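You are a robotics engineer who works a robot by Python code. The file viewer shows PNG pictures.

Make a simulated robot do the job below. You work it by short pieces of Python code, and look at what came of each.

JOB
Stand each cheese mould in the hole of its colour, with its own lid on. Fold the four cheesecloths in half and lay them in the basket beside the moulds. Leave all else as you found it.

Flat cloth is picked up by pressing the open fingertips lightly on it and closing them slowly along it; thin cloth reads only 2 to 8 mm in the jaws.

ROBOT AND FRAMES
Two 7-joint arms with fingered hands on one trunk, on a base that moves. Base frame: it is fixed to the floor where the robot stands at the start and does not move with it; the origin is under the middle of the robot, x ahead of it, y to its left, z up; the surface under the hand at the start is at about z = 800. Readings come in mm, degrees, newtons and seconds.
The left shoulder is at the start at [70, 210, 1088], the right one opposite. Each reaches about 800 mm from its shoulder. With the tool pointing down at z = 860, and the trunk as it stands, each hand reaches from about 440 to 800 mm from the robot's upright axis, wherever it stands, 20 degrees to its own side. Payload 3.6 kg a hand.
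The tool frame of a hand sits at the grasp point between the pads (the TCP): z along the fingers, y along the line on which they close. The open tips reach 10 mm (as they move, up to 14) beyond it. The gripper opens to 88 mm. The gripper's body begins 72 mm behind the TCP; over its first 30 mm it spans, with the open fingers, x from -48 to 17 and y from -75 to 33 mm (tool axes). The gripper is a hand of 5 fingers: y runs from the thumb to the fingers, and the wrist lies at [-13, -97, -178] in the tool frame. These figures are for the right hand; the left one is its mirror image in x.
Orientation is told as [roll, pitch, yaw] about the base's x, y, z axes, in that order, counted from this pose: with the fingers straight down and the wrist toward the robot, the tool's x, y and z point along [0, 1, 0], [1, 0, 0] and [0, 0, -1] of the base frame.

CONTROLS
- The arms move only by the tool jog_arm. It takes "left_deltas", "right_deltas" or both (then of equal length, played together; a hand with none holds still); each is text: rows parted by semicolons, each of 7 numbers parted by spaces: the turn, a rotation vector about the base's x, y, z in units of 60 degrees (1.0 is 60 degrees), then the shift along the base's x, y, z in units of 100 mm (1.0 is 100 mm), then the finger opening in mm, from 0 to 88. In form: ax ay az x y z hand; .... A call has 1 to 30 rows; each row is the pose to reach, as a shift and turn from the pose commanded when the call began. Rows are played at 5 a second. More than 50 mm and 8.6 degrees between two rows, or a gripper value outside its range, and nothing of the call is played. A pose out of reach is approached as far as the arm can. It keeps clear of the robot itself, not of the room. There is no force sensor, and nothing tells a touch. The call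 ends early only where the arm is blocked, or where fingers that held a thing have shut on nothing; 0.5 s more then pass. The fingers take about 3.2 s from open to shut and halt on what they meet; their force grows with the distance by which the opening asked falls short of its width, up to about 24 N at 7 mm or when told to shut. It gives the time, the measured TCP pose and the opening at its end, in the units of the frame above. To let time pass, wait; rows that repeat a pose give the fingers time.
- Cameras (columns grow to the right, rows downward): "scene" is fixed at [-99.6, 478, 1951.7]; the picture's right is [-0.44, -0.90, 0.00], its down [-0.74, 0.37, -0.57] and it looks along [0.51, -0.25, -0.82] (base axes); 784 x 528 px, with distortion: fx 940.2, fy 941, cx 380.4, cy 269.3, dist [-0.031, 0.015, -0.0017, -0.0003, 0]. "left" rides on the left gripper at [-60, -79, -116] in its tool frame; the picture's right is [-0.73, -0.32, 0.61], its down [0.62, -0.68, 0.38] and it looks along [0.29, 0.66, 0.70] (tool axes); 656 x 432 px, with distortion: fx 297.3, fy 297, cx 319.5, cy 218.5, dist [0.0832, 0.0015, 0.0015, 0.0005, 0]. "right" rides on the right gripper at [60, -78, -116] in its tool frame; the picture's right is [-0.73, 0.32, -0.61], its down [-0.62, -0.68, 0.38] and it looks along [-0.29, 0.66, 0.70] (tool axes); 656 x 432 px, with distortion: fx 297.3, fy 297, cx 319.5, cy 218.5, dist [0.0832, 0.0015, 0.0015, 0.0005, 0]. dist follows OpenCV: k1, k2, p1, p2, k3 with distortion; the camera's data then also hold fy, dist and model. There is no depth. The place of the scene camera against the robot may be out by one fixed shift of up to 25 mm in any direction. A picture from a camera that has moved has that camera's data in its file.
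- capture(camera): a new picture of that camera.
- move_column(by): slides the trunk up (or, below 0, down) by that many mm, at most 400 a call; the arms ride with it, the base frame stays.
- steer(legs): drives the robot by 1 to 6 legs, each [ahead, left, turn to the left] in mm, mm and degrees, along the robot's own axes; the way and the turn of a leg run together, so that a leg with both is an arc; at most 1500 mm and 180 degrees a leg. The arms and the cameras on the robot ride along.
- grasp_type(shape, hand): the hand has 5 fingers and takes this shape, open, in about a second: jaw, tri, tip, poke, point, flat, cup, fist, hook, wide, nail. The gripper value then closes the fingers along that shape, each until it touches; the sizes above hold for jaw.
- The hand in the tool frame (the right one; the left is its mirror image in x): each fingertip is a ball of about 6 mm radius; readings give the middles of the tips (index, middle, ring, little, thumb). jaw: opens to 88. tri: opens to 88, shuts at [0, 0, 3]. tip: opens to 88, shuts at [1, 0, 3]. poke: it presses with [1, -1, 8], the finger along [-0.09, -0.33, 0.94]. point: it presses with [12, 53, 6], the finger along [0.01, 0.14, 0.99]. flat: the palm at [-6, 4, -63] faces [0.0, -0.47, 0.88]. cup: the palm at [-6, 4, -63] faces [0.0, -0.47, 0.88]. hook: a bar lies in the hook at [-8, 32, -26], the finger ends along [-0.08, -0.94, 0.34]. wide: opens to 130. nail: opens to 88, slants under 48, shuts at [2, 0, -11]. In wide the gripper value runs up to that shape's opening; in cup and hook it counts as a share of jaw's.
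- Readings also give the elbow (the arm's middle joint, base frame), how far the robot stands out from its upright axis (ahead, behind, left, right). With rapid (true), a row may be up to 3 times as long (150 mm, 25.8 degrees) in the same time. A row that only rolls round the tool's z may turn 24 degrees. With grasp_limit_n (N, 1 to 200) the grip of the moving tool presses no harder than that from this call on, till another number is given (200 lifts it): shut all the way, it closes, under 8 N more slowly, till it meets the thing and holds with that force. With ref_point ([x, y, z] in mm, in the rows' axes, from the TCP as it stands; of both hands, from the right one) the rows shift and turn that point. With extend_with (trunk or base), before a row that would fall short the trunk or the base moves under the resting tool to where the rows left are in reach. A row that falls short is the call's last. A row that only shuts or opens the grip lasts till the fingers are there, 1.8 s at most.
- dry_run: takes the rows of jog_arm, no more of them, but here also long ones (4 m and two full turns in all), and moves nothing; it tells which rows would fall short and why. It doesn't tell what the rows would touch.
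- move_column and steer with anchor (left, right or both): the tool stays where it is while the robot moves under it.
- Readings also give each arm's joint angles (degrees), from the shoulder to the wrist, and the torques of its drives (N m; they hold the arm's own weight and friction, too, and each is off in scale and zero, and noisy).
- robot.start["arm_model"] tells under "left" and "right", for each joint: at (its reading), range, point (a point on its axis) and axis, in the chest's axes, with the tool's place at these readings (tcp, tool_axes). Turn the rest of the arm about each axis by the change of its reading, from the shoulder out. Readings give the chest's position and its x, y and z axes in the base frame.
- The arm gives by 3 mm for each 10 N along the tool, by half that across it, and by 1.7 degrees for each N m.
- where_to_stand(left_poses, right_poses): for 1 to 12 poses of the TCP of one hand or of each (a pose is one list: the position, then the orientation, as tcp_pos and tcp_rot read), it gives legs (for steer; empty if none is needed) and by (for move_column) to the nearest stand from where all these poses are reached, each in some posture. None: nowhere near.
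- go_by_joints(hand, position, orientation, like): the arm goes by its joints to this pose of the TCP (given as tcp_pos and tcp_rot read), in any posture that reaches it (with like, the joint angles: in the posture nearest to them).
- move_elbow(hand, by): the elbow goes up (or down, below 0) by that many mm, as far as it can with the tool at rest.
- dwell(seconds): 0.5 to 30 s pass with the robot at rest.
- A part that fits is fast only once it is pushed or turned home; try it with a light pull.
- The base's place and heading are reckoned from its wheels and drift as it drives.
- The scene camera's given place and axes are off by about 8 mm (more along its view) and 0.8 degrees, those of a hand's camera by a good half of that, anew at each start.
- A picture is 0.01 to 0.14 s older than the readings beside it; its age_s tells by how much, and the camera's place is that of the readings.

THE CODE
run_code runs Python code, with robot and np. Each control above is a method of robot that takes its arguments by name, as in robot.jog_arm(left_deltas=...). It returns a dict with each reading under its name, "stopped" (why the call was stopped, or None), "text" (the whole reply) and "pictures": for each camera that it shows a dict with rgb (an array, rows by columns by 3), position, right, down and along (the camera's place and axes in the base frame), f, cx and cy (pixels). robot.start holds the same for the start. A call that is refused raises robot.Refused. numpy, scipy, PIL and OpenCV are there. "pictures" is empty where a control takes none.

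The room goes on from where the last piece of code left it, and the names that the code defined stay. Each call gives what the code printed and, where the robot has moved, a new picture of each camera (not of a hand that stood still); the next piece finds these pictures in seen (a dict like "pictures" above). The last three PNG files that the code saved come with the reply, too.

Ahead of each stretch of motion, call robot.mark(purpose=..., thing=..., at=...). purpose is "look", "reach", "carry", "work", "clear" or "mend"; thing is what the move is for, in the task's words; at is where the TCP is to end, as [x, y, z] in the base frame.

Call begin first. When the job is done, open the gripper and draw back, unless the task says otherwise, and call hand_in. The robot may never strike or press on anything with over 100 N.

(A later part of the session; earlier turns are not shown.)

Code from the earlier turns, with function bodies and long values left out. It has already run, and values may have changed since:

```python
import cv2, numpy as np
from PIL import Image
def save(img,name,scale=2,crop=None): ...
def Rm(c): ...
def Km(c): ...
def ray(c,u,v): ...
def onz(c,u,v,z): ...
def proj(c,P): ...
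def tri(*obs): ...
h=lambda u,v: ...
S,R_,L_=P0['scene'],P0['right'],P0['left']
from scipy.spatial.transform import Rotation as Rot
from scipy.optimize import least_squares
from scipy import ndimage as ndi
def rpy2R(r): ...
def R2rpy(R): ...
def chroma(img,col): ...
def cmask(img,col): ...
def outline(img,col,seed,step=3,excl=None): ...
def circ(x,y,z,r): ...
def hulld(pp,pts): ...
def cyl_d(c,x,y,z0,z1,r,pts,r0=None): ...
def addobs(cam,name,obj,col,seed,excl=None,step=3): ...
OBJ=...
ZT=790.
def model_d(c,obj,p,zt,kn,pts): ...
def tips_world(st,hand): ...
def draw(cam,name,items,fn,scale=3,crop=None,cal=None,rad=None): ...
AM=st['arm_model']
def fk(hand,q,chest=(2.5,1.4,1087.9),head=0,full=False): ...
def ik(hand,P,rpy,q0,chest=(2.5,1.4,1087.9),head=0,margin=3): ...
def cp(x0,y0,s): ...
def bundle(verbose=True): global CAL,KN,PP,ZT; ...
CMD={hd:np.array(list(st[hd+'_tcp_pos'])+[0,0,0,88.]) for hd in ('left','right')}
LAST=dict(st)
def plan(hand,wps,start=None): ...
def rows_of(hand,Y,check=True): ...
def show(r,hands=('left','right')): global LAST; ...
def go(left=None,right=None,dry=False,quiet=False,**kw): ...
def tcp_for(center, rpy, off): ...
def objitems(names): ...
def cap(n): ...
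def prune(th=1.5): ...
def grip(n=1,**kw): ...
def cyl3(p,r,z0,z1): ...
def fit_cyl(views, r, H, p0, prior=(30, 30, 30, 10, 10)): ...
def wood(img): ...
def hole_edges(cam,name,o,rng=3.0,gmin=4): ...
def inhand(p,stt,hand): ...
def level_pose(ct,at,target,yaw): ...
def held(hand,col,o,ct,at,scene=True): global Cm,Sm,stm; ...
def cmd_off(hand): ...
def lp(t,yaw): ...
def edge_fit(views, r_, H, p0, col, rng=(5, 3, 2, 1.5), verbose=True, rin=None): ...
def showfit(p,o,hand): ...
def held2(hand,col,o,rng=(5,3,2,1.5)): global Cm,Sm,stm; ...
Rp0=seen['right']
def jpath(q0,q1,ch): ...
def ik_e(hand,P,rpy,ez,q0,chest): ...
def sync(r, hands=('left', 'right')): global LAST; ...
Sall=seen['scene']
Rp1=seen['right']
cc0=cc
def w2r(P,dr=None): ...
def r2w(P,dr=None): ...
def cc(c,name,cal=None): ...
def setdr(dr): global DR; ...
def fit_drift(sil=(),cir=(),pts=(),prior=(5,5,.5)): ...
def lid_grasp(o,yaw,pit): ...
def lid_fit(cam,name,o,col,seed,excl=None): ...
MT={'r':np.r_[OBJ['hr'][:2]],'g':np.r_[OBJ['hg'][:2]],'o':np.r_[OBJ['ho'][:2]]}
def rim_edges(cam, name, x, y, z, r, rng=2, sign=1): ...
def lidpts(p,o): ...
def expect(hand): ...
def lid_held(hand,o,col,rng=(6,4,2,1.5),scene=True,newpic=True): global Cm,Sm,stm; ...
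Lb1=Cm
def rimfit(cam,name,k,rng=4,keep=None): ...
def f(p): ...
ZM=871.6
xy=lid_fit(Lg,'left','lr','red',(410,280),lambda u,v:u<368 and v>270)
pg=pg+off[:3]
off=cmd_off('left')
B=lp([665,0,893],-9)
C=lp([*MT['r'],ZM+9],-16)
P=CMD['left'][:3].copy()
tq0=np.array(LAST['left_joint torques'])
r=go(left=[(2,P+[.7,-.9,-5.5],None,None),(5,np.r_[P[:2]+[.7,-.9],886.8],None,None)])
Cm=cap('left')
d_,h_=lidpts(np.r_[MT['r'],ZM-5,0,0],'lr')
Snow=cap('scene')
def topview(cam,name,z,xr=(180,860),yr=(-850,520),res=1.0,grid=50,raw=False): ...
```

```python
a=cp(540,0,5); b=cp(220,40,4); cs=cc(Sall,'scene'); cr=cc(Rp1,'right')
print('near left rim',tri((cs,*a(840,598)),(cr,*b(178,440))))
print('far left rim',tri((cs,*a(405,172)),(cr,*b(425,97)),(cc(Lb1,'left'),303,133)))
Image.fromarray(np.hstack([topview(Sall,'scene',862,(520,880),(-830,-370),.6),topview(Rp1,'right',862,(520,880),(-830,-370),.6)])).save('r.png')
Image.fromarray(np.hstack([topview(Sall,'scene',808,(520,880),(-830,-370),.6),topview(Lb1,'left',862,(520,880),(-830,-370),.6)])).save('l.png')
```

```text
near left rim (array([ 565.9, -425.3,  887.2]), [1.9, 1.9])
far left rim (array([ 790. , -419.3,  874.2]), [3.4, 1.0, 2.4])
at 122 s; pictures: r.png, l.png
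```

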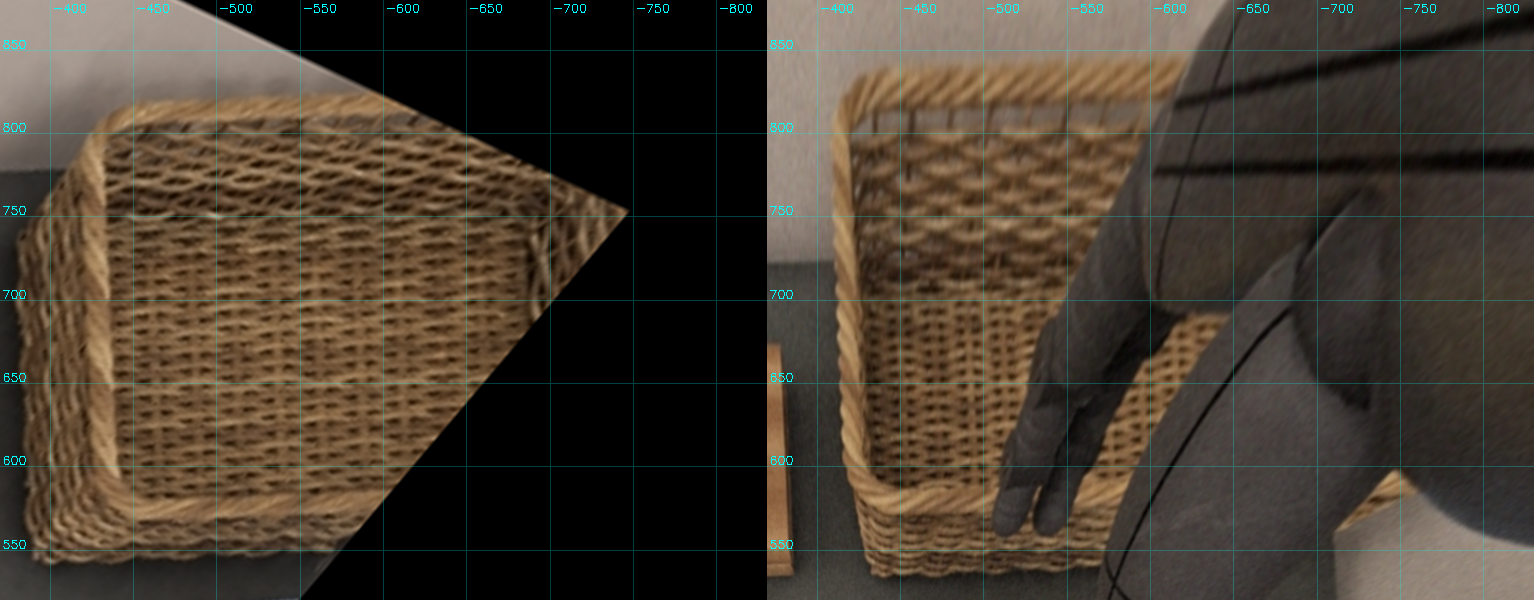

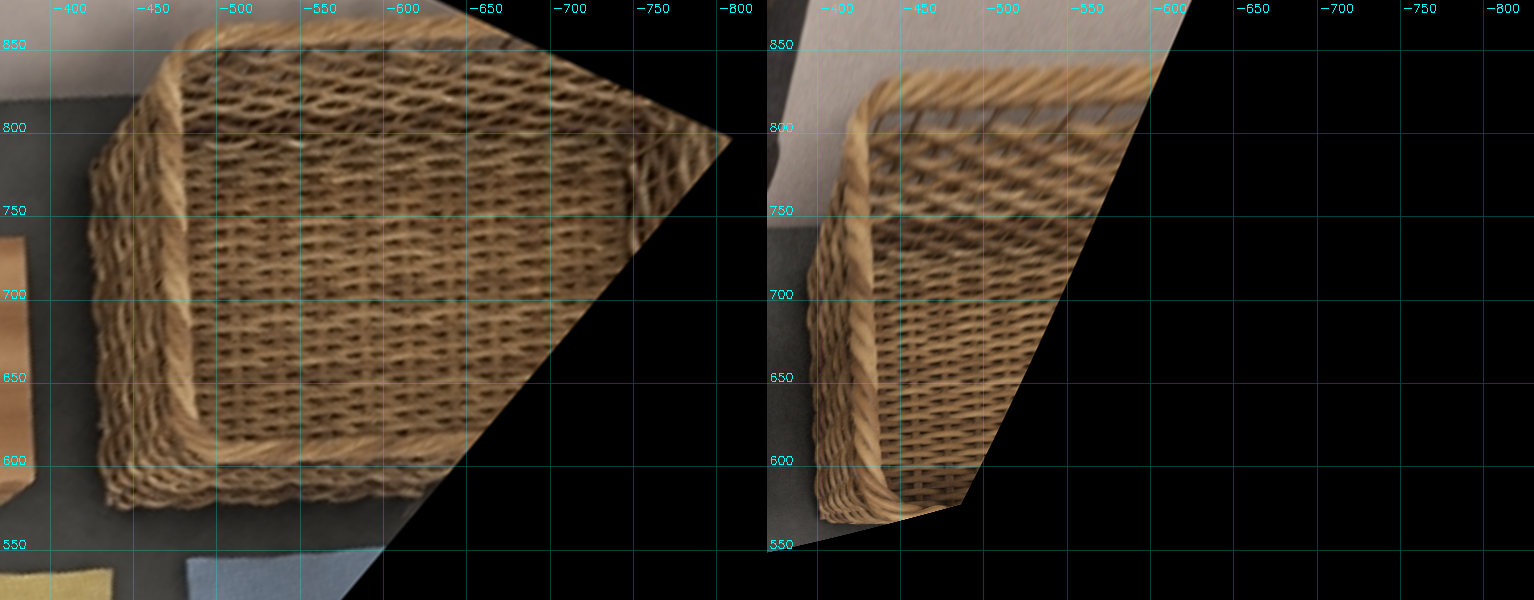

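```python
for uv in [(565,173),(650,137)]:
    o,d=ray(cr,*uv); t=(870-o[0])/d[0]; print('room corner?',o+t*d)
def cloth_mask(img,col):
    hsv=cv2.cvtColor(cv2.GaussianBlur(img,(3,3),0),cv2.COLOR_RGB2HSV); H,Sa,V=[hsv[...,i].astype(int) for i in range(3)]
    if col=='white': return (Sa<55)&(V>135)
    if col=='pink': return ((H<8)|(H>168))&(Sa>55)&(Sa<125)&(V>105)
    if col=='yellow': return (H>=17)&(H<32)&(Sa>85)&(V>105)
    if col=='blue': return (H>95)&(H<115)&(Sa>40)&(V>95)
def cloth_edges(cam,name,col,ys,xr=(200,580),z=None):
    im=topview(cam,name,ZT+1.5 if z is None else z,xr,(-850,470),1.,0); m=cloth_mask(im,col); out=[]
    for y in ys:
        c=m[:,int(470-y)-4:int(470-y)+5].mean(1)>.5; lab,n=ndi.label(c)
        if n==0: out.append(None); continue
        k=np.nonzero(lab==np.bincount(lab[lab>0]).argmax())[0]; out.append((y,xr[1]-k[0]+.5,xr[1]-k[-1]-.5,xr[1]-(k[0]+k[-1])/2,len(k)))
    return out
for e in cloth_edges(Snow,'scene','white',range(400,150,-25)): print('white',e)
for e in cloth_edges(Sall,'scene','pink',range(105,-140,-25)): print('pink',e)
for e in cloth_edges(Sall,'scene','yellow',range(-200,-440,-25)): print('yellow',e)
Image.fromarray(topview(Snow,'scene',ZT+1.5,(200,600),(50,500),.5)).save('s.png')
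qa={'left':[90,60,-90,125,50,-70,70],'right':[90,60,-90,125,50,-70,70]}
for nm,by,x,yc,z,pit in [('white',130,382,285,811,0),('pink',-170,393,-16,811,0),('yellow',-510,406,-315,811,0),('blue',-510,415,-616,811,0),('lift',130,382,285,965,0),('lift',130,430,285,965,-10),('basket',-510,742,-592,820,-12),('basket',-540,742,-592,820,-8)]:
    print(nm,[ik(hd,[x,yc+s*97,z],[0,pit,2],qa[hd],(2,by,1088),margin=0) for hd,s in (('left',1),('right',-1))])
```

```text
room corner? [ 870.   -805.64  994.05]
room corner? [ 870.   -801.35 1083.39]
white (400, np.float64(504.5), np.float64(287.5), np.float64(396.0), 217)
white (375, np.float64(507.5), np.float64(275.5), np.float64(391.5), 232)
white (350, np.float64(509.5), np.float64(262.5), np.float64(386.0), 247)
white (325, np.float64(514.5), np.float64(252.5), np.float64(383.5), 262)
white (300, np.float64(516.5), np.float64(252.5), np.float64(384.5), 264)
white (275, np.float64(517.5), np.float64(253.5), np.float64(385.5), 264)
white (250, np.float64(515.5), np.float64(255.5), np.float64(385.5), 260)
white (225, np.float64(512.5), np.float64(257.5), np.float64(385.0), 255)
white (200, np.float64(511.5), np.float64(257.5), np.float64(384.5), 254)
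white (175, np.float64(513.5), np.float64(254.5), np.float64(384.0), 259)
pink (105, np.float64(523.5), np.float64(259.5), np.float64(391.5), 264)
pink (80, np.float64(523.5), np.float64(264.5), np.float64(394.0), 259)
pink (55, np.float64(524.5), np.float64(267.5), np.float64(396.0), 257)
pink (30, np.float64(527.5), np.float64(266.5), np.float64(397.0), 261)
pink (5, np.float64(529.5), np.float64(266.5), np.float64(398.0), 263)
pink (-20, np.float64(529.5), np.float64(266.5), np.float64(398.0), 263)
pink (-45, np.float64(529.5), np.float64(267.5), np.float64(398.5), 262)
pink (-70, np.float64(526.5), np.float64(267.5), np.float64(397.0), 259)
pink (-95, np.float64(523.5), np.float64(265.5), np.float64(394.5), 258)
pink (-120, np.float64(524.5), np.float64(262.5), np.float64(393.5), 262)
yellow (-200, np.float64(530.5), np.float64(268.5), np.float64(399.5), 262)
yellow (-225, np.float64(533.5), np.float64(273.5), np.float64(403.5), 260)
yellow (-250, np.float64(535.5), np.float64(276.5), np.float64(406.0), 259)
yellow (-275, np.float64(540.5), np.float64(278.5), np.float64(409.5), 262)
yellow (-300, np.float64(542.5), np.float64(277.5), np.float64(410.0), 265)
yellow (-325, np.float64(542.5), np.float64(278.5), np.float64(410.5), 264)
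yellow (-350, np.float64(540.5), np.float64(280.5), np.float64(410.5), 260)
yellow (-375, np.float64(538.5), np.float64(282.5), np.float64(410.5), 256)
yellow (-400, np.float64(539.5), np.float64(312.5), np.float64(426.0), 227)
yellow (-425, np.float64(540.5), np.float64(341.5), np.float64(441.0), 199)
white [(array([  76.,   81., -102.,  144.,   31.,  -66.,   80.]), 0.0), (array([ 100.,    2., -117.,  120.,   52.,  -81.,  126.]), 0.0)]
pink [(array([  76.,   79., -101.,  141.,   32.,  -66.,   79.]), 0.0), (array([  99.,    4., -116.,  119.,   51.,  -81.,  123.]), 0.0)]
yellow [(array([  78.,   85., -101.,  137.,   36.,  -58.,   71.]), 0.0), (array([  96.,   -2., -114.,  110.,   53.,  -81.,  119.]), 0.0)]
blue [(array([  98.,   14., -117.,  122.,   48.,  -81.,  121.]), 0.0), (array([ 77.,  67., -99., 138.,  33., -71.,  81.]), 0.0)]
lift [(array([ 120.,   81., -106.,  144.,   72.,  -79.,   66.]), 8.2), (array([ 121.,    9., -103.,  123.,   77.,  -81.,  114.]), 0.0)]
lift [(array([ 95.,  81., -86., 144.,  54., -75.,  70.]), 0.0), (array([ 120.,    8., -107.,  121.,   65.,  -81.,  116.]), 0.0)]
basket [(array([ 79.,   0., -94.,  39.,  44., -47.,  62.]), 0.0), (array([ 79.,  26., -93.,  57.,  50., -39.,  50.]), 0.0)]
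basket [(array([ 80.,   4., -92.,  39.,  50., -48.,  55.]), 0.0), (array([ 80.,  20., -91.,  51.,  55., -44.,  45.]), 0.0)]
at 122 s; pictures: s.png
```

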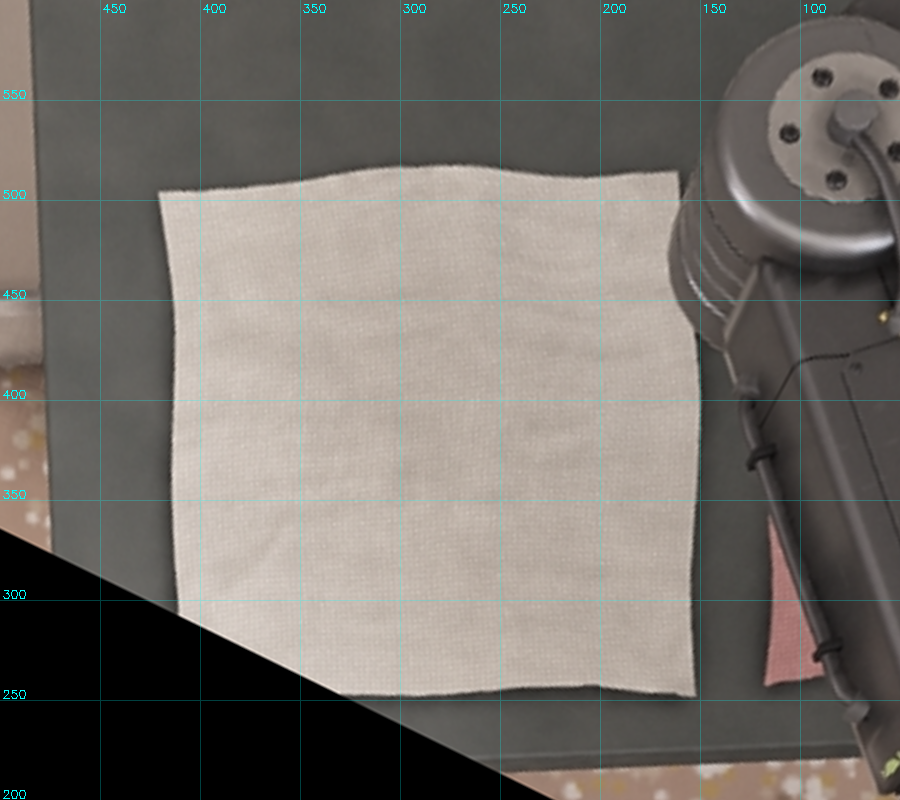

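```python
Rp2=cap('right')
def stretch(im,lo,hi): return np.clip((im.astype(float)-lo)/(hi-lo)*255,0,255).astype(np.uint8)
Image.fromarray(np.vstack([cv2.resize(stretch(cv2.GaussianBlur(Rp2['rgb'],(5,5),0),70,190),None,fx=1.6,fy=1.6),cv2.resize(stretch(cv2.GaussianBlur(Rp0['rgb'],(5,5),0),70,190),None,fx=1.6,fy=1.6)])).save('r.png')
save(stretch(Rp2['rgb'],30,190),'l.png',6,(380,290,560,432))
for cam,uvs in [(Rp2,[(440,340),(440,430),(500,430),(656,150),(656,200)]),(Rp0,[(495,385),(498,430),(540,430)])]:
    for uv in uvs:
        o,d=ray(cc(cam,'right'),*uv); print(uv,'table',(o+d*(ZT-o[2])/d[2]).round(0),'floor',(o+d*(0-o[2])/d[2]).round(0),'y=-800',(o+d*(-800-o[1])/d[1]).round(0))
```

```text
(440, 340) table [ 598. -794.  802.] floor [ 1264. -1880.     0.] y=-800 [ 602. -800.  798.]
(440, 430) table [ 489. -799.  802.] floor [  837. -1901.     0.] y=-800 [ 490. -800.  801.]
(500, 430) table [ 541. -928.  802.] floor [ 1041. -2408.     0.] y=-800 [ 498. -800.  872.]
(656, 150) table [-31770.  25586.    802.] floor [-126003.  101842.       0.] y=-800 [ 837. -800. 1080.]
(656, 200) table [ 6280. -6252.   802.] floor [ 23605. -23343.      0.] y=-800 [ 753. -800. 1058.]
(495, 385) table [ 604. -797.  802.] floor [ 1280. -2271.     0.] y=-800 [ 605. -800.  801.]
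(498, 430) table [ 544. -793.  802.] floor [ 1045. -2259.     0.] y=-800 [ 546. -800.  799.]
(540, 430) table [ 592. -911.  802.] floor [ 1236. -2721.     0.] y=-800 [ 553. -800.  852.]
at 122 s; pictures: r.png, l.png
```

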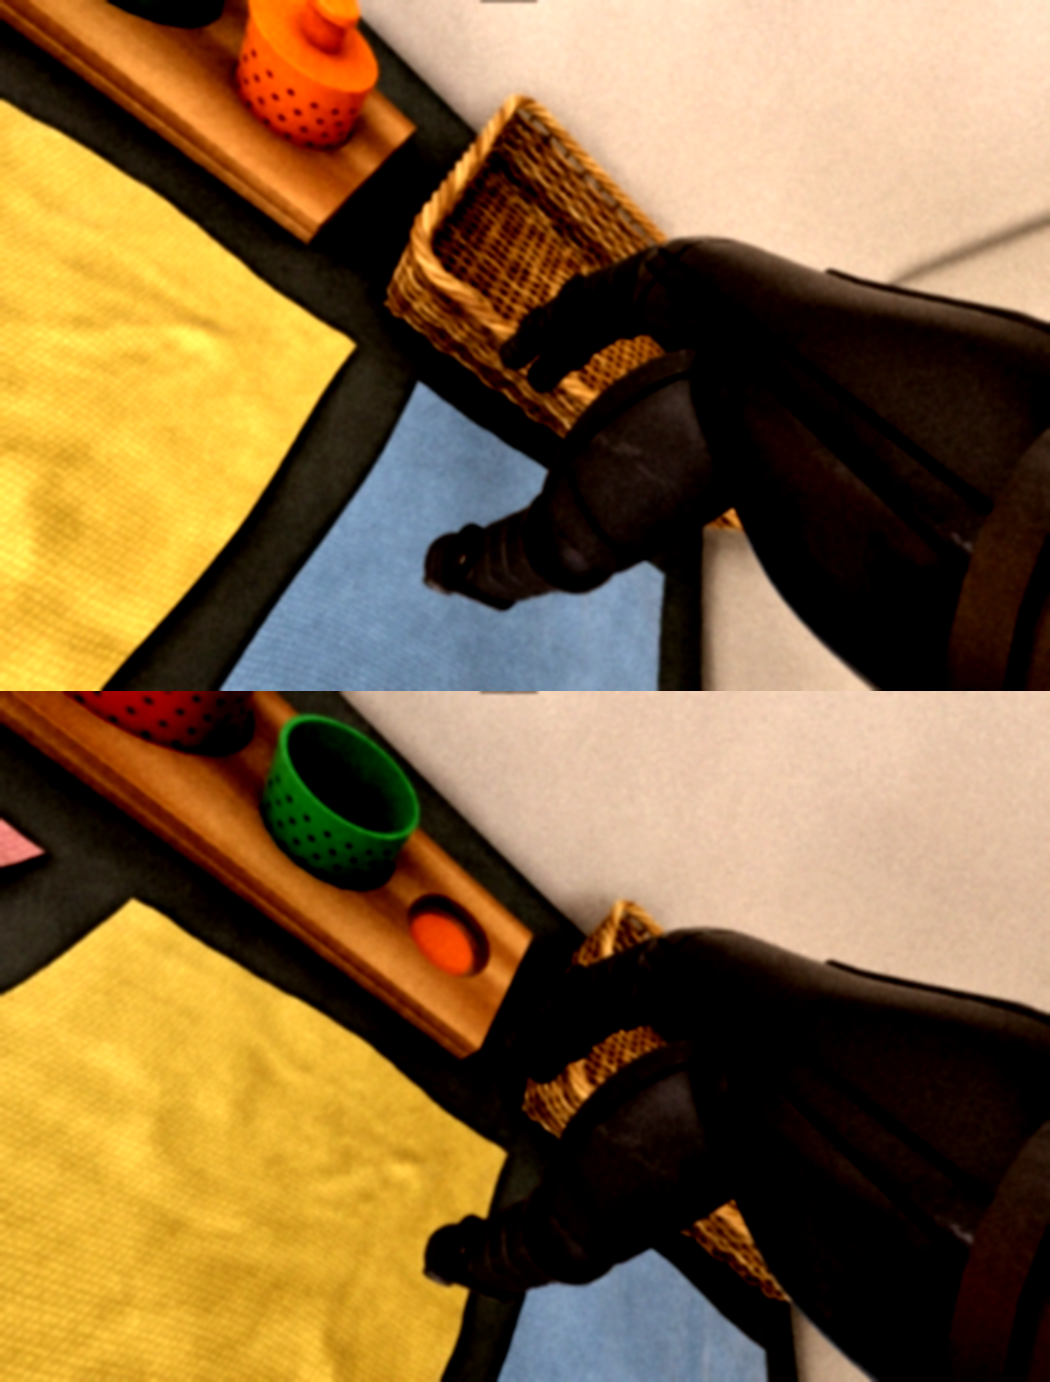

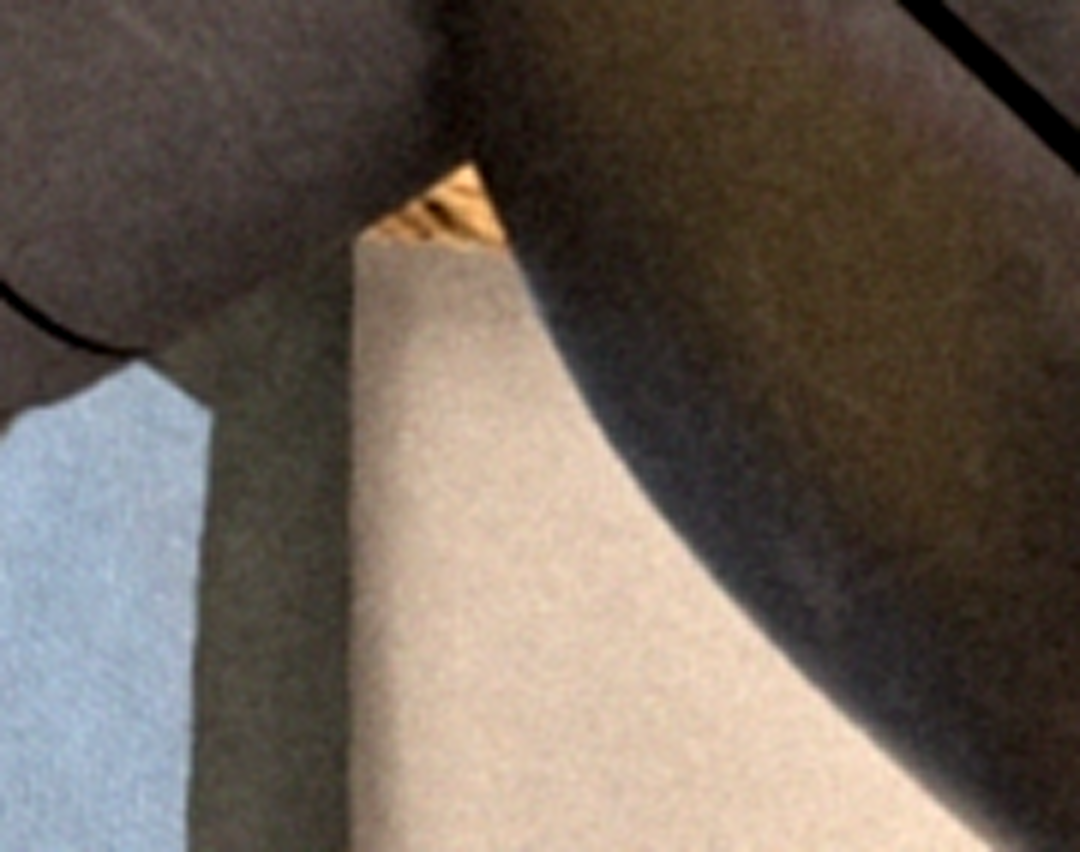

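```python
def jac(hand,q,chest,head=0):
    m=AM[hand]; R=np.eye(3); t=np.zeros(3); ps=[]; ax=[]
    for i in range(7):
        a=np.array(m['axis'][i]); a=a/np.linalg.norm(a); p=np.array(m['point'][i]); ps.append(R@p+t); ax.append(R@a)
        K=np.array([[0,-a[2],a[1]],[a[2],0,-a[0]],[-a[1],a[0],0]]); th=np.radians(q[i]-m['at'][i]); Ri=np.eye(3)+np.sin(th)*K+(1-np.cos(th))*K@K
        t=t+R@(p-Ri@p); R=R@Ri
    c,s=np.cos(np.radians(head)),np.sin(np.radians(head)); H=np.array([[c,-s,0],[s,c,0],[0,0,1]])
    P=H@(R@np.array(m['tcp'])+t)+chest; Rt=H@R@np.array(m['tool_axes']).T; ps=np.array(ps)@H.T+chest; ax=np.array(ax)@H.T
    J=np.vstack([np.cross(ax,P-ps).T,ax.T]); return P,Rt,J,ps
def emu(hand,q,poses,chest,head=0,wts=np.ones(7),sub=3):
    q=np.array(q,float); lo,hi=np.array(AM[hand]['range']).T; out=[]; chest=np.array(chest,float)
    for y in poses:
        Pt=np.array(y[:3])+[-1.8,0,2.8]; Rt=rpy2R(y[3:6])
        for it in range(40):
            P,R,J,ps=jac(hand,q,chest,head); e=np.r_[Pt-P,Rot.from_matrix(Rt@R.T).as_rotvec()*200]
            if np.linalg.norm(e)<.3: break
            e=e*min(1,12/np.linalg.norm(e)); J=J*np.r_[1,1,1,200,200,200][:,None]; w=1/np.array(wts,float)
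            for k in range(3):
                dq=np.degrees(w*(J.T@np.linalg.solve((J*w)@J.T+25*np.eye(6),e))); hit=((q+dq>hi-1)&(dq>0))|((q+dq<lo+1)&(dq<0))
                if not hit.any(): break
                w=np.where(hit,1e-9,w)
            q=np.clip(q+dq,lo+1,hi-1)
        P,R,J,ps=jac(hand,q,chest,head); out.append((q.copy(),ps[3],ps[5],np.linalg.norm(np.r_[Pt-P,Rot.from_matrix(Rt@R.T).as_rotvec()*200])))
    return out
def line(a,b,n=8): return [np.array(a,float)+(np.array(b,float)-a)*t for t in np.linspace(0,1,n+1)[1:]]
c0=(2.5,1.4,1088); c1=(2,-127.5,1088)
tests=[('right',[106.7,20,-109.7,97.6,65.8,-67.6,85.9],[566.7,-13.6,914.8,0,0,0],[630.8,53.7,885.3,0,0,15],[97.7,7.3,-106.8,71.3,70,-55,60.3],c0),
('right',[97.7,7.3,-106.8,71.3,70,-55,60.3],[630.8,53.7,885.3,0,0,15],[679.3,81.7,841.8,0,0,25],[84.7,-4.6,-95.4,40.6,74.2,-48.8,27.3],c0),
('right',[89.5,51.8,-103.5,104.4,37.9,-52,72.1],[607.3,-207.6,856.8,-1,-12,3],[448.7,-351.8,961,0,0,0],[107,88.8,-96.6,125.7,73.5,-69.1,40.1],c0),
('left',[24.4,122.6,-27.5,127,96.8,-39.2,29.1],[405.4,398.8,988,0,0,0],[554.5,312.9,883.3,0,-9.6,4.7],[-47.3,122.8,26.7,114.1,43.5,-38.1,87.1],c0),
('left',[-7.4,104.6,-7.8,110.4,63.5,-31.2,47.9],[509.2,315.9,906.8,0,-10,4.8],[446.5,289.7,925.7,0,-10,3.5],[16.1,115.5,-33.6,125.4,58.2,-26.2,59.1],c1),
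('left',[78.9,101.3,-80.4,125.5,63.6,-47.5,39.4],[446.2,289.2,925.9,0,-10,3.4],[621.3,-300.5,882.1,-.8,-9.9,-31.9],[81.9,-3.6,-86.1,61.7,50.7,-51.9,44.3],c1),
('left',[79.1,-3.5,-85.3,59.2,53,-49.4,41.2],[621.7,-297.5,858.8,-3.7,-8.3,-31.9],[668.8,417,864.3,0,-7,27],[78.4,54.5,-79.8,48.6,64.4,-45.7,29.8],c1)]
for hd,q,a_,b_,qo,ch in tests:
    o=emu(hd,q,line(a_,b_,12),ch)[-1]; print(hd,o[0].round(0),'seen',qo,round(o[3],1))
r=go(right=[(5,[430,-300,900],[0,0,0],None)],dry=True); print({k:v for k,v in r.items() if k not in('pictures',)})
print(LAST['stands out'])
print('chest corner',end=' ')
o1,d1=ray(cc0(S,'scene'),604,427); o2,d2_=ray(cc0(Sall,'scene'),715,368); o2=o2+np.array([0.5,128+1.8,0])
A_=np.stack([d1,-d2_],1); t=np.linalg.lstsq(A_,o2-o1,rcond=None)[0]; print(o1+t[0]*d1,o2+t[1]*d2_)
```

```text
right [  98.    7. -108.   71.   71.  -54.   60.] seen [97.7, 7.3, -106.8, 71.3, 70, -55, 60.3] 0.2
right [  87.   -5. -102.   41.   81.  -46.   28.] seen [84.7, -4.6, -95.4, 40.6, 74.2, -48.8, 27.3] 0.0
right [109.  89. -98. 126.  74. -69.  40.] seen [107, 88.8, -96.6, 125.7, 73.5, -69.1, 40.1] 0.2
left [-47. 123.  26. 114.  44. -38.  87.] seen [-47.3, 122.8, 26.7, 114.1, 43.5, -38.1, 87.1] 0.1
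left [ 15. 116. -33. 125.  59. -26.  59.] seen [16.1, 115.5, -33.6, 125.4, 58.2, -26.2, 59.1] 0.1
left [ 81.  -4. -85.  61.  50. -52.  43.] seen [81.9, -3.6, -86.1, 61.7, 50.7, -51.9, 44.3] 0.1
left [ 79.  54. -80.  47.  65. -46.  29.] seen [78.4, 54.5, -79.8, 48.6, 64.4, -45.7, 29.8] 0.0
every row is in reach
right fingertips at the last pose, as now bent (base frame): [[464.0, -294.0, 897.0], [465.0, -308.0, 898.0], [423.0, -322.0, 947.0], [422.0, -332.0, 953.0], [393.0, -301.0, 898.0]]
{'stopped': None, 'text': 'every row is in reach\nright fingertips at the last pose, as now bent (base frame): [[464.0, -294.0, 897.0], [465.0, -308.0, 898.0], [423.0, -322.0, 947.0], [422.0, -332.0, 953.0], [393.0, -301.0, 898.0]]', 'every row is in reach': '', 'right fingertips at the last pose, as now bent (base frame)': [[464.0, -294.0, 897.0], [465.0, -308.0, 898.0], [423.0, -322.0, 947.0], [422.0, -332.0, 953.0], [393.0, -301.0, 898.0]]}
[690.0, 270.0, 380.0, 580.0]
chest corner [ 126.05  130.14 1151.56] [ 130.27  130.27 1152.76]
at 122 s; pictures: scene
```

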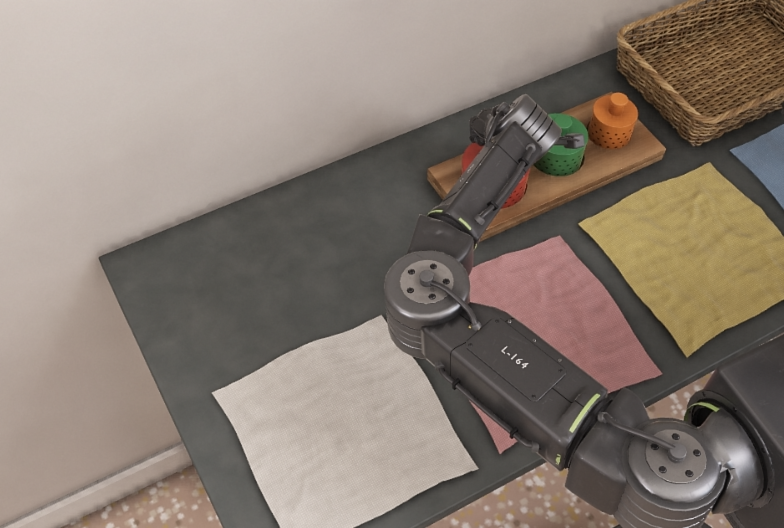

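```python
def wall_clear(p,m=70): return p[1]-m-(-794-0.043*(598-p[0]))
def swiv_q(hand,pose,chest,head,sw,qseed):
    # posture with the elbow swivelled sw degrees up from the outward horizontal
    lo,hi=np.array(AM[hand]['range']).T; Pt=np.array(pose[:3])+[-1.8,0,2.8]; Rt=rpy2R(pose[3:6]); sg=1 if hand=='left' else -1
    def f(q):
        P,R,J,ps=jac(hand,q,np.array(chest,float),head); u=ps[5]-ps[1]; u/=np.linalg.norm(u); o=np.cross([0,0,1],u)*sg; o/=np.linalg.norm(o); up=np.cross(u,o)*sg
        e=ps[3]-ps[1]; return np.r_[P-Pt,Rot.from_matrix(R@Rt.T).as_rotvec()*200,np.degrees(np.arctan2(e@up,e@o))-sw]
    s=least_squares(f,np.clip(qseed,lo+1.5,hi-1.5),bounds=(lo+1,hi-1),max_nfev=40); return s.x,np.linalg.norm(s.fun[:6]),s.fun[6]+sw
BYAW=2.3; BC=np.array([0,-592.])
def pair(x,y,z,pl,pr,yaw=BYAW,half=95):
    s,c=np.sin(np.radians(yaw)),np.cos(np.radians(yaw))
    return np.array([x-s*half,y+c*half,z,0,pl,yaw]),np.array([x+s*half,y-c*half,z,0,pr,yaw])
lo_,hi_=np.array(AM['left']['range']).T
def margin(q): return np.min(np.minimum(q-lo_,hi_-q)[[0,1,2,4,5,6]])
def lay_eval(bx,by,th,dz,sw,key,verbose=False):
    ch=(bx+2,by,1088+dz); L=[];R=[]
    for a_,b_ in zip(key[:-1],key[1:]):
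        for k in line(a_,b_,2): l,r_=pair(k[0],-592,k[1],k[2],k[3]); L.append(l); R.append(r_)
    l0,r0=pair(key[0][0],-592,*key[0][1:])
    ql,el,_=swiv_q('left',l0,ch,th,0,[85,10,-88,70,55,-55,50]); qr,er,s_=swiv_q('right',r0,ch,th,sw,[90+sw*.8,30,-95-sw,70,55,-55,50])
    ol=emu('left',ql,[l0]+L,ch,th); orr=emu('right',qr,[r0]+R,ch,th)
    cl=min(wall_clear(o[1]) for o in orr); err=max(max(o[3] for o in ol),max(o[3] for o in orr))
    if verbose:
        for a_,b_ in zip(ol,orr): print('  L',a_[0].round(0),round(a_[3],1),'R',b_[0].round(0),round(b_[3],1),b_[1].round(0),round(wall_clear(b_[1])))
    return round(cl),round(err,1),round(min(margin(o[0]) for o in ol)),round(min(margin(o[0]) for o in orr)),round(min(o[0][3] for o in ol)),round(min(o[0][3] for o in orr)),round(s_)
key=[(600,950,0,12),(650,897,-6,8),(690,857,-11,2),(730,820,-15,-5)]
import itertools,time
t0=time.time()
for bx,by,th in [(50,-340,0),(50,-380,0),(60,-330,-10),(60,-360,-10),(30,-360,-10),(60,-320,-18),(60,-360,-18),(70,-300,-15),(80,-290,-20)]:
    print(bx,by,th,[lay_eval(bx,by,th,0,sw,key) for sw in (0,45)])
print(time.time()-t0)
```

```text
50 -340 0 [(-77, np.float64(10.8), 1, 8, 32, 66, 0), (-50, np.float64(10.8), 1, 1, 32, 66, 30)]
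50 -380 0 [(-108, np.float64(0.1), 1, 7, 44, 70, 0), (-74, np.float64(0.2), 1, 1, 44, 70, 33)]
60 -330 -10 [(-61, np.float64(0.1), 1, 9, 53, 54, 0), (-14, np.float64(0.2), 1, 1, 53, 54, 42)]
60 -360 -10 [(-85, np.float64(0.1), 1, 8, 62, 58, 0), (-31, np.float64(0.3), 1, 1, 62, 58, 44)]
30 -360 -10 [(-66, np.float64(0.2), 1, 9, 50, 41, 0), (-15, np.float64(0.1), 1, 2, 50, 41, 45)]
60 -320 -18 [(-35, np.float64(0.2), 1, 10, 64, 32, 0), (12, np.float64(0.2), 1, 6, 64, 32, 45)]
60 -360 -18 [(-66, np.float64(0.2), 1, 9, 74, 41, 0), (-16, np.float64(0.1), 1, 8, 74, 41, 45)]
70 -300 -15 [(-32, np.float64(0.2), 1, 10, 56, 44, 0), (18, np.float64(0.3), 1, 1, 56, 44, 45)]
80 -290 -20 [(-18, np.float64(0.2), 1, 10, 64, 35, 0), (30, np.float64(0.2), 1, 5, 64, 35, 45)]
1.1804120540618896
at 122 s; pictures: none, as the robot has not moved
```

```python
key=[(605,945,-8,8),(650,897,-10,4),(690,857,-13,0),(728,820,-16,-5)]
res=[]; t0=time.time()
for dz,sws in [(0,(0,30)),(120,(-60,-30,0,30)),(220,(-90,-70,-50,0)),(300,(-100,-80,-60))]:
  for sw in sws:
    best=[]
    for bx in (40,80):
      for by in (-240,-280,-320,-370,-420):
        for th in (0,-12,-24):
            try: e=lay_eval(bx,by,th,dz,sw,key)
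            except Exception as ex: continue
            if e[1]<1 and min(e[4],e[5])>22: best.append((e,bx,by,th))
    best.sort(key=lambda t:-t[0][0]); print(dz,sw,[(tuple(int(v) for v in b[0]),b[1:]) for b in best[:3]])
    if time.time()-t0>100: break
print(time.time()-t0)
```

```text
0 0 [((-31, 0, 1, 14, 47, 53, 0), (80, -280, -12)), ((-38, 0, 1, 14, 79, 31, 0), (80, -320, -24)), ((-42, 0, 1, 14, 46, 37, 0), (40, -320, -12))]
0 30 [((-5, 0, 1, 10, 47, 53, 30), (80, -280, -12)), ((-15, 0, 1, 24, 79, 31, 30), (80, -320, -24)), ((-19, 0, 1, 17, 46, 37, 30), (40, -320, -12))]
120 -60 [((-24, 0, 1, 1, 40, 40, -42), (80, -320, -12)), ((-70, 0, 1, 1, 57, 48, -39), (80, -370, -12)), ((-87, 0, 1, 1, 29, 67, -35), (80, -370, 0))]
120 -30 [((-35, 0, 1, 4, 40, 40, -30), (80, -320, -12)), ((-73, 0, 1, 2, 57, 48, -30), (80, -370, -12)), ((-87, 0, 1, 1, 29, 67, -28), (80, -370, 0))]
120 0 [((-64, 0, 1, 23, 40, 40, 0), (80, -320, -12)), ((-103, 0, 1, 21, 57, 48, 0), (80, -370, -12)), ((-117, 0, 1, 20, 29, 67, 0), (80, -370, 0))]
120 30 [((-46, 0, 1, 15, 40, 40, 30), (80, -320, -12)), ((-82, 0, 1, 17, 57, 48, 30), (80, -370, -12)), ((-96, 0, 1, 3, 29, 67, 30), (80, -370, 0))]
220 -90 []
220 -70 []
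220 -50 []
220 0 []
300 -100 []
300 -80 []
300 -60 []
44.074116706848145
at 122 s; pictures: none, as the robot has not moved
```

```python
YB=-586
def lay_poses(key,tw=0,rl=0,half=92):
    L=[];R=[]
    for k in key:
        l,r_=pair(k[0],YB,k[1],k[2],k[3],half=half); l[5]+=tw; r_[5]+=tw; r_[3]=rl; L.append(l); R.append(r_)
    return L,R
def dense(K,n=2): return [K[0]]+[p for a_,b_ in zip(K[:-1],K[1:]) for p in line(a_,b_,n)]
def lay_eval(bx,by,th,dz,sw,key,tw=0,rl=0,verbose=False):
    ch=(bx+2,by,1088+dz); L,R=lay_poses(key,tw,rl)
    ql,el,_=swiv_q('left',L[0],ch,th,5,[85,10,-88,70,55,-55,50]); qr,er,s_=swiv_q('right',R[0],ch,th,sw,[90+sw*.8,30,-95-sw,70,55,-55,50])
    ol=emu('left',ql,dense(L),ch,th); orr=emu('right',qr,dense(R),ch,th)
    cl=min(wall_clear(o[1]) for o in orr); err=max(max(o[3] for o in ol),max(o[3] for o in orr))
    if verbose:
        for a_,b_ in zip(ol,orr): print('  L',a_[0].round(0),round(a_[3],1),'R',b_[0].round(0),round(b_[3],1),b_[1].round(0),round(wall_clear(b_[1])))
    return tuple(int(round(v)) for v in (cl,err,min(margin(o[0]) for o in ol),min(margin(o[0]) for o in orr),min(o[0][3] for o in ol),min(o[0][3] for o in orr),s_))
key=[(605,945,-12,12),(650,897,-13,6),(690,857,-14,0),(728,820,-16,-8)]
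res=[]
for bx in (70,95):
  for by in (-230,-260,-290):
    for th in (-12,-18,-24):
      for tw in (0,-12):
        for sw in (5,35):
            e=lay_eval(bx,by,th,0,sw,key,tw)
            if e[1]<1 and min(e[4],e[5])>18: res.append((e,bx,by,th,tw,sw))
for sw in (5,35):
  for tw in (0,-12):
    print(sw,tw,*sorted([r_ for r_ in res if r_[-1]==sw and r_[-2]==tw],key=lambda t:-t[0][0])[:4],sep='\n  ')
lay_eval(95,-260,-18,0,5,key,-12,verbose=True)
```

```text
5
  0
  ((44, 0, 1, 14, 58, 20, 5), 95, -230, -24, 0, 5)
  ((28, 0, 1, 14, 46, 43, 5), 95, -230, -18, 0, 5)
  ((16, 0, 1, 14, 49, 34, 5), 70, -260, -18, 0, 5)
  ((16, 0, 1, 14, 68, 35, 5), 95, -260, -24, 0, 5)
5
  -12
  ((43, 0, 1, 13, 47, 34, 5), 70, -230, -18, -12, 5)
  ((43, 0, 1, 13, 66, 35, 5), 95, -230, -24, -12, 5)
  ((29, 0, 1, 13, 30, 49, 5), 70, -230, -12, -12, 5)
  ((27, 0, 1, 13, 56, 50, 5), 95, -230, -18, -12, 5)
35
  0
  ((68, 0, 1, 16, 58, 20, 35), 95, -230, -24, 0, 35)
  ((55, 0, 1, 10, 46, 43, 35), 95, -230, -18, 0, 35)
  ((42, 0, 1, 14, 49, 34, 35), 70, -260, -18, 0, 35)
  ((42, 0, 1, 17, 68, 35, 35), 95, -260, -24, 0, 35)
35
  -12
  ((69, 0, 1, 16, 66, 35, 35), 95, -230, -24, -12, 35)
  ((68, 0, 1, 13, 47, 34, 35), 70, -230, -18, -12, 35)
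  ((58, 0, 1, 6, 30, 49, 35), 70, -230, -12, -12, 35)
  ((56, 0, 1, 11, 56, 50, 35), 95, -230, -18, -12, 35)
  L [ 109.    4. -109.   94.   59.  -80.  105.] 0.0 R [101.  44. -98.  80.  86. -69.  29.] 0.0 [ 261. -739. 1131.] 0
  L [ 106.    4. -111.   91.   56.  -77.  105.] 0.1 R [ 98.  42. -98.  77.  83. -64.  29.] 0.1 [ 273. -733. 1119.] 5
  L [ 103.    3. -114.   86.   53.  -73.  104.] 0.1 R [ 95.  39. -99.  73.  81. -58.  30.] 0.1 [ 285. -725. 1106.] 13
  L [ 101.    3. -115.   82.   51.  -70.  103.] 0.0 R [ 92.  37. -99.  69.  78. -53.  30.] 0.1 [ 295. -717. 1094.] 20
  L [  98.    2. -117.   77.   49.  -66.  102.] 0.0 R [ 89.  34. -99.  65.  76. -48.  30.] 0.1 [ 307. -707. 1081.] 30
  L [  95.    1. -118.   72.   47.  -63.  102.] 0.0 R [  87.   32. -100.   61.   73.  -41.   32.] 0.1 [ 315. -698. 1067.] 38
  L [  92.   -0. -120.   66.   45.  -60.  101.] 0.0 R [  84.   29. -100.   56.   69.  -35.   33.] 0.1 [ 324. -686. 1053.] 50
at 122 s; pictures: none, as the robot has not moved
```

```python
key=[(605,942,-14,10),(650,897,-14,2),(690,857,-14,-6),(728,820,-14,-13)]
res=[]; t0=time.time()
for dz in (0,60):
 for bx in (60,85):
  for by in (-160,-190,-220,-250):
    for th in (-12,-17,-22):
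      for tw in (0,-10):
            e=lay_eval(bx,by,th,dz,10,key,tw)
            if e[1]<1 and min(e[4],e[5])>18: res.append((e,bx,by,th,tw,dz))
for dz in (0,60):
  for tw in (0,-10):
    print(dz,tw,*sorted([r_ for r_ in res if r_[-1]==dz and r_[-2]==tw],key=lambda t:-t[0][0])[:5],sep='\n  ')
print(time.time()-t0)
```

```text
0
  0
  ((52, 0, 1, 19, 45, 27, 10), 85, -220, -22, 0, 0)
  ((39, 0, 1, 19, 29, 43, 10), 85, -220, -17, 0, 0)
  ((26, 0, 1, 19, 35, 35, 10), 60, -250, -17, 0, 0)
  ((23, 0, 1, 19, 57, 39, 10), 85, -250, -22, 0, 0)
  ((10, 0, 1, 20, 47, 51, 10), 85, -250, -17, 0, 0)
0
  -10
  ((81, 0, 1, 18, 40, 24, 10), 85, -190, -22, -10, 0)
  ((54, 0, 1, 18, 28, 34, 10), 60, -220, -17, -10, 0)
  ((51, 0, 1, 18, 54, 38, 10), 85, -220, -22, -10, 0)
  ((41, 0, 1, 18, 56, 25, 10), 60, -250, -22, -10, 0)
  ((38, 0, 1, 18, 43, 50, 10), 85, -220, -17, -10, 0)
60
  0
  ((20, 0, 1, 25, 49, 23, 10), 85, -250, -22, 0, 60)
  ((7, 0, 1, 25, 36, 41, 10), 85, -250, -17, 0, 60)
60
  -10
  ((48, 0, 1, 24, 45, 21, 10), 85, -220, -22, -10, 60)
  ((35, 0, 1, 24, 30, 40, 10), 85, -220, -17, -10, 60)
  ((23, 0, 1, 23, 34, 30, 10), 60, -250, -17, -10, 60)
  ((20, 0, 1, 23, 57, 35, 10), 85, -250, -22, -10, 60)
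  ((7, 0, 1, 23, 47, 48, 10), 85, -250, -17, -10, 60)
8.454616785049438
at 122 s; pictures: none, as the robot has not moved
```

```python
LS=(85.,-205.,-22.)
def ride(pose,b0,b1):
    # a hand pose after the base has gone from b0 to b1 (x,y,heading)
    p=np.array(pose,float); d=np.radians(b1[2]-b0[2]); R=np.array([[np.cos(d),-np.sin(d)],[np.sin(d),np.cos(d)]])
    p[:2]=R@(p[:2]-np.array(b0[:2]))+b1[:2]; p[5]+=b1[2]-b0[2]; return p
def pair2(x,y,z,pl,pr,yaw,tw=0,half=92):
    l,r_=pair(x,y,z,pl,pr,yaw,half); l[5]+=tw; r_[5]+=tw; return l,r_
def sim(qs,base,Ls,Rs,tag='',every=1,dz=0):
    ch=(base[0]+1.5,base[1]-2,1087+dz); ol=emu('left',qs[0],Ls,ch,base[2]); orr=emu('right',qs[1],Rs,ch,base[2])
    print(tag,'min wall clearance',round(min(wall_clear(o[1]) for o in orr)),'max err',round(max(o[3] for o in ol),1),round(max(o[3] for o in orr),1))
    for i,(a_,b_) in enumerate(zip(ol,orr)):
        if (i+1)%every==0 or i==len(ol)-1: print('   L',a_[0].round(0),'R',b_[0].round(0),b_[1].round(0),round(wall_clear(b_[1])))
    return ol[-1][0],orr[-1][0]
b0=(0.8,-124.2,-0.2); bW=(-50.,200.,0.)
hl,hr=pair2(381.2,282.5,865,-1,-1,2.2)
hl0,hr0=ride(hl,bW,b0),ride(hr,bW,b0); print(hl0,hr0)
qs=(LAST['left_joint angles'],LAST['right_joint angles'])
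up=CMD['left'][:6]+[0,0,42,0,0,0]
qs=sim(qs,b0,line(CMD['left'][:6],up,2)+line(up,hl0,8),line(CMD['right'][:6],hr0,10),'to hover',5)
dl,dr_=pair2(381.2,282.5,812,-1,-1,2.2)
qs=sim(qs,bW,line(hl,dl,3),line(hr,dr_,3),'down',3)
ul,ur=pair2(405,270,955,-10,-5,2.2)
qs=sim(qs,bW,line(dl,ul,6),line(dr_,ur,6),'lift',3)
sl,sr=ride(ul,bW,LS),ride(ur,bW,LS); print(sl,sr)
K=[(sl,sr),pair2(535,-480,958,-15,10,-6,-6),pair2(548,-580,958,-18,16,2.3,-10),pair2(605,-586,945,-16,10,2.3,-10),pair2(650,-586,897,-14,2,2.3,-9),pair2(690,-586,857,-14,-6,2.3,-8),pair2(728,-586,820,-14,-13,2.3,-7)]
qs2=sim(qs,LS,dense([k[0] for k in K],3),dense([k[1] for k in K],3),'lay',3)
```

```text
[429.07  48.74 865.     0.    -1.     2.  ] [ 435.5  -135.15  865.      0.     -1.      2.  ]
to hover min wall clearance 103 max err 0.2 0.2
   L [ 86.  39. -87. 108.  52. -73.  65.] R [ 100.   61. -100.  137.   56.  -77.   80.] [ 239. -594. 1113.] 145
   L [ 88.  61. -98. 140.  44. -80.  87.] R [ 103.   21. -111.  125.   53.  -80.  110.] [ 359. -425. 1145.] 309
down min wall clearance 640 max err 0.1 0.1
   L [  81.   60. -103.  137.   33.  -76.   90.] R [  97.   19. -116.  123.   44.  -78.  113.] [ 316.  -91. 1111.] 646
lift min wall clearance 614 max err 0.0 0.0
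   L [  94.   59. -102.  140.   41.  -80.   90.] R [ 105.   23. -111.  125.   53.  -79.  108.] [ 304. -108. 1156.] 629
   L [ 111.   58. -105.  140.   51.  -80.   90.] R [ 113.   26. -105.  125.   62.  -80.  101.] [ 286. -123. 1195.] 614
[ 564.26 -223.98  955.      0.    -10.    -19.8 ] [ 501.93 -397.1   955.      0.     -5.    -19.8 ]
lay min wall clearance 41 max err 0.2 0.3
   L [ 122.   26. -117.  128.   57.  -80.  115.] R [ 113.   43. -107.  113.   76.  -68.   67.] [ 209. -690. 1174.] 51
   L [ 122.   -1. -117.  103.   66.  -80.  121.] R [ 109.   46. -106.   87.   93.  -68.   28.] [ 201. -699. 1156.] 42
   L [ 118.   -6. -120.   88.   67.  -75.  114.] R [ 104.   39. -105.   69.   96.  -65.   15.] [ 236. -682. 1144.] 58
   L [ 111.   -6. -123.   78.   65.  -69.  109.] R [  98.   34. -104.   61.   94.  -54.   13.] [ 262. -667. 1119.] 71
   L [ 104.   -7. -127.   66.   63.  -64.  105.] R [  91.   30. -103.   53.   92.  -41.   10.] [ 282. -652. 1086.] 86
   L [  96.   -9. -129.   52.   63.  -58.  100.] R [ 83.  22. -98.  38.  95. -31.  -2.] [ 307. -621. 1048.] 115
   L [  92.  -11. -129.   46.   63.  -56.   97.] R [ 80.  18. -94.  30.  99. -29. -11.] [ 319. -602. 1033.] 134
at 122 s; pictures: none, as the robot has not moved
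```

```python
def base_now(r=None):
    r=r or LAST; ax=np.array(r['chest axes']); return np.array([r['chest position'][0]-2,r['chest position'][1],np.degrees(np.arctan2(ax[0][1],ax[0][0]))])
def leg_to(b1,b0=None):
    b0=base_now() if b0 is None else np.array(b0,float); d=np.array(b1,float)-b0; a=np.radians(b0[2]+d[2]/2); k=np.sinc(np.radians(d[2]/2)/np.pi)
    return [float((d[0]*np.cos(a)+d[1]*np.sin(a))/k),float((-d[0]*np.sin(a)+d[1]*np.cos(a))/k),float(d[2])]
def wp(n,p,g=None): return (n,p[:3],p[3:6],g)
P=CMD['left'][:3].copy()+[0,0,2.5]
robot.mark(purpose='clear',thing='red lid',at=[float(P[0]-4),float(P[1]+5),927.])
r=go(left=[(2,P,None,26),(3,P,None,44)],quiet=True)
bW=(-85.,200.,-5.); b0=base_now(); print(b0,leg_to(bW))
hl,hr=pair2(381.2,282.5,862,-1,-1,2.2); hl0,hr0=ride(hl,bW,b0),ride(hr,bW,b0); print(hl0,hr0)
WL=[(4,P+[-4,4,38],None,46),(3,P+[-70,45,36],[0,-3,-9],46),wp(7,hl0,46)]; WR=[wp(14,hr0,46)]
go(left=WL,right=WR,dry=True)
robot.mark(purpose='reach',thing='white cheesecloth',at=[378.,374.,812.])
r=go(left=WL,right=WR)
r=robot.steer(legs=[leg_to(bW)]); sync(r); print(base_now())
```

```text
[   0.4  -128.2    -0.24] [-100.34396475050414, 324.04574026731854, -4.759359141006649]
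[447.    84.02 862.     0.    -1.     6.96] [469.29 -98.63 862.     0.    -1.     6.96]
every row is in reach
left fingertips at the last pose, as now bent (base frame): [[474.0, 79.0, 861.0], [472.0, 93.0, 860.0], [436.0, 103.0, 910.0], [434.0, 113.0, 915.0], [418.0, 79.0, 861.0]]
right fingertips at the last pose, as now bent (base frame): [[502.0, -89.0, 859.0], [505.0, -103.0, 860.0], [464.0, -122.0, 909.0], [464.0, -132.0, 915.0], [433.0, -104.0, 859.0]]
t 128.5 stopped: None base [0.8, -124.2, -0.2] chest [2.4, -125.9, 1088.2]
  left [445.2, 82.6, 862.8] [-0.4, -1.1, 6.9] w 44.9 cmd [447.  84. 862.   0.  -1.   7.  46.] q [98.0, 64.2, -110.1, 136.7, 43.8, -74.5, 89.2] tq [7.91, -1.84, 5.07, -0.71, -0.37, 0.03, 0.09] elbow [229.0, 347.0, 1101.0]
  right [467.9, -99.9, 862.7] [0.1, -0.7, 6.7] w 45.6 cmd [469.3 -98.6 862.    0.   -1.    7.   46. ] q [107.6, 14.2, -116.5, 115.1, 56.0, -68.1, 106.0] tq [12.93, -0.03, 4.6, -0.94, -0.69, -0.25, 0.01] elbow [362.0, -389.0, 1168.0]
t 130.8 stopped: None base [-85.6, 191.5, -4.2] chest [-83.3, 189.3, 1088.2]
  left [373.2, 366.5, 863.1] [-0.2, -1.1, 3.0] w 44.9 cmd [375.  367.9 862.3   0.2  -1.    3.1  46. ] q [98.0, 64.0, -110.0, 136.6, 43.9, -74.6, 89.3] tq [7.98, -1.07, 4.57, -0.32, -0.51, 0.14, 0.03] elbow [176.0, 646.0, 1101.0]
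  right [382.9, 182.9, 862.3] [0.3, -0.6, 2.7] w 45.6 cmd [384.3 184.2 861.6   0.2  -0.9   3.   46. ] q [107.6, 14.4, -116.5, 115.1, 55.9, -68.0, 106.0] tq [12.86, -0.32, 5.1, -1.17, -0.64, -0.19, 0.06] elbow [257.0, -97.0, 1167.9]
[-85.3  189.3   -4.17]
at 131 s; pictures: scene, right, left
```

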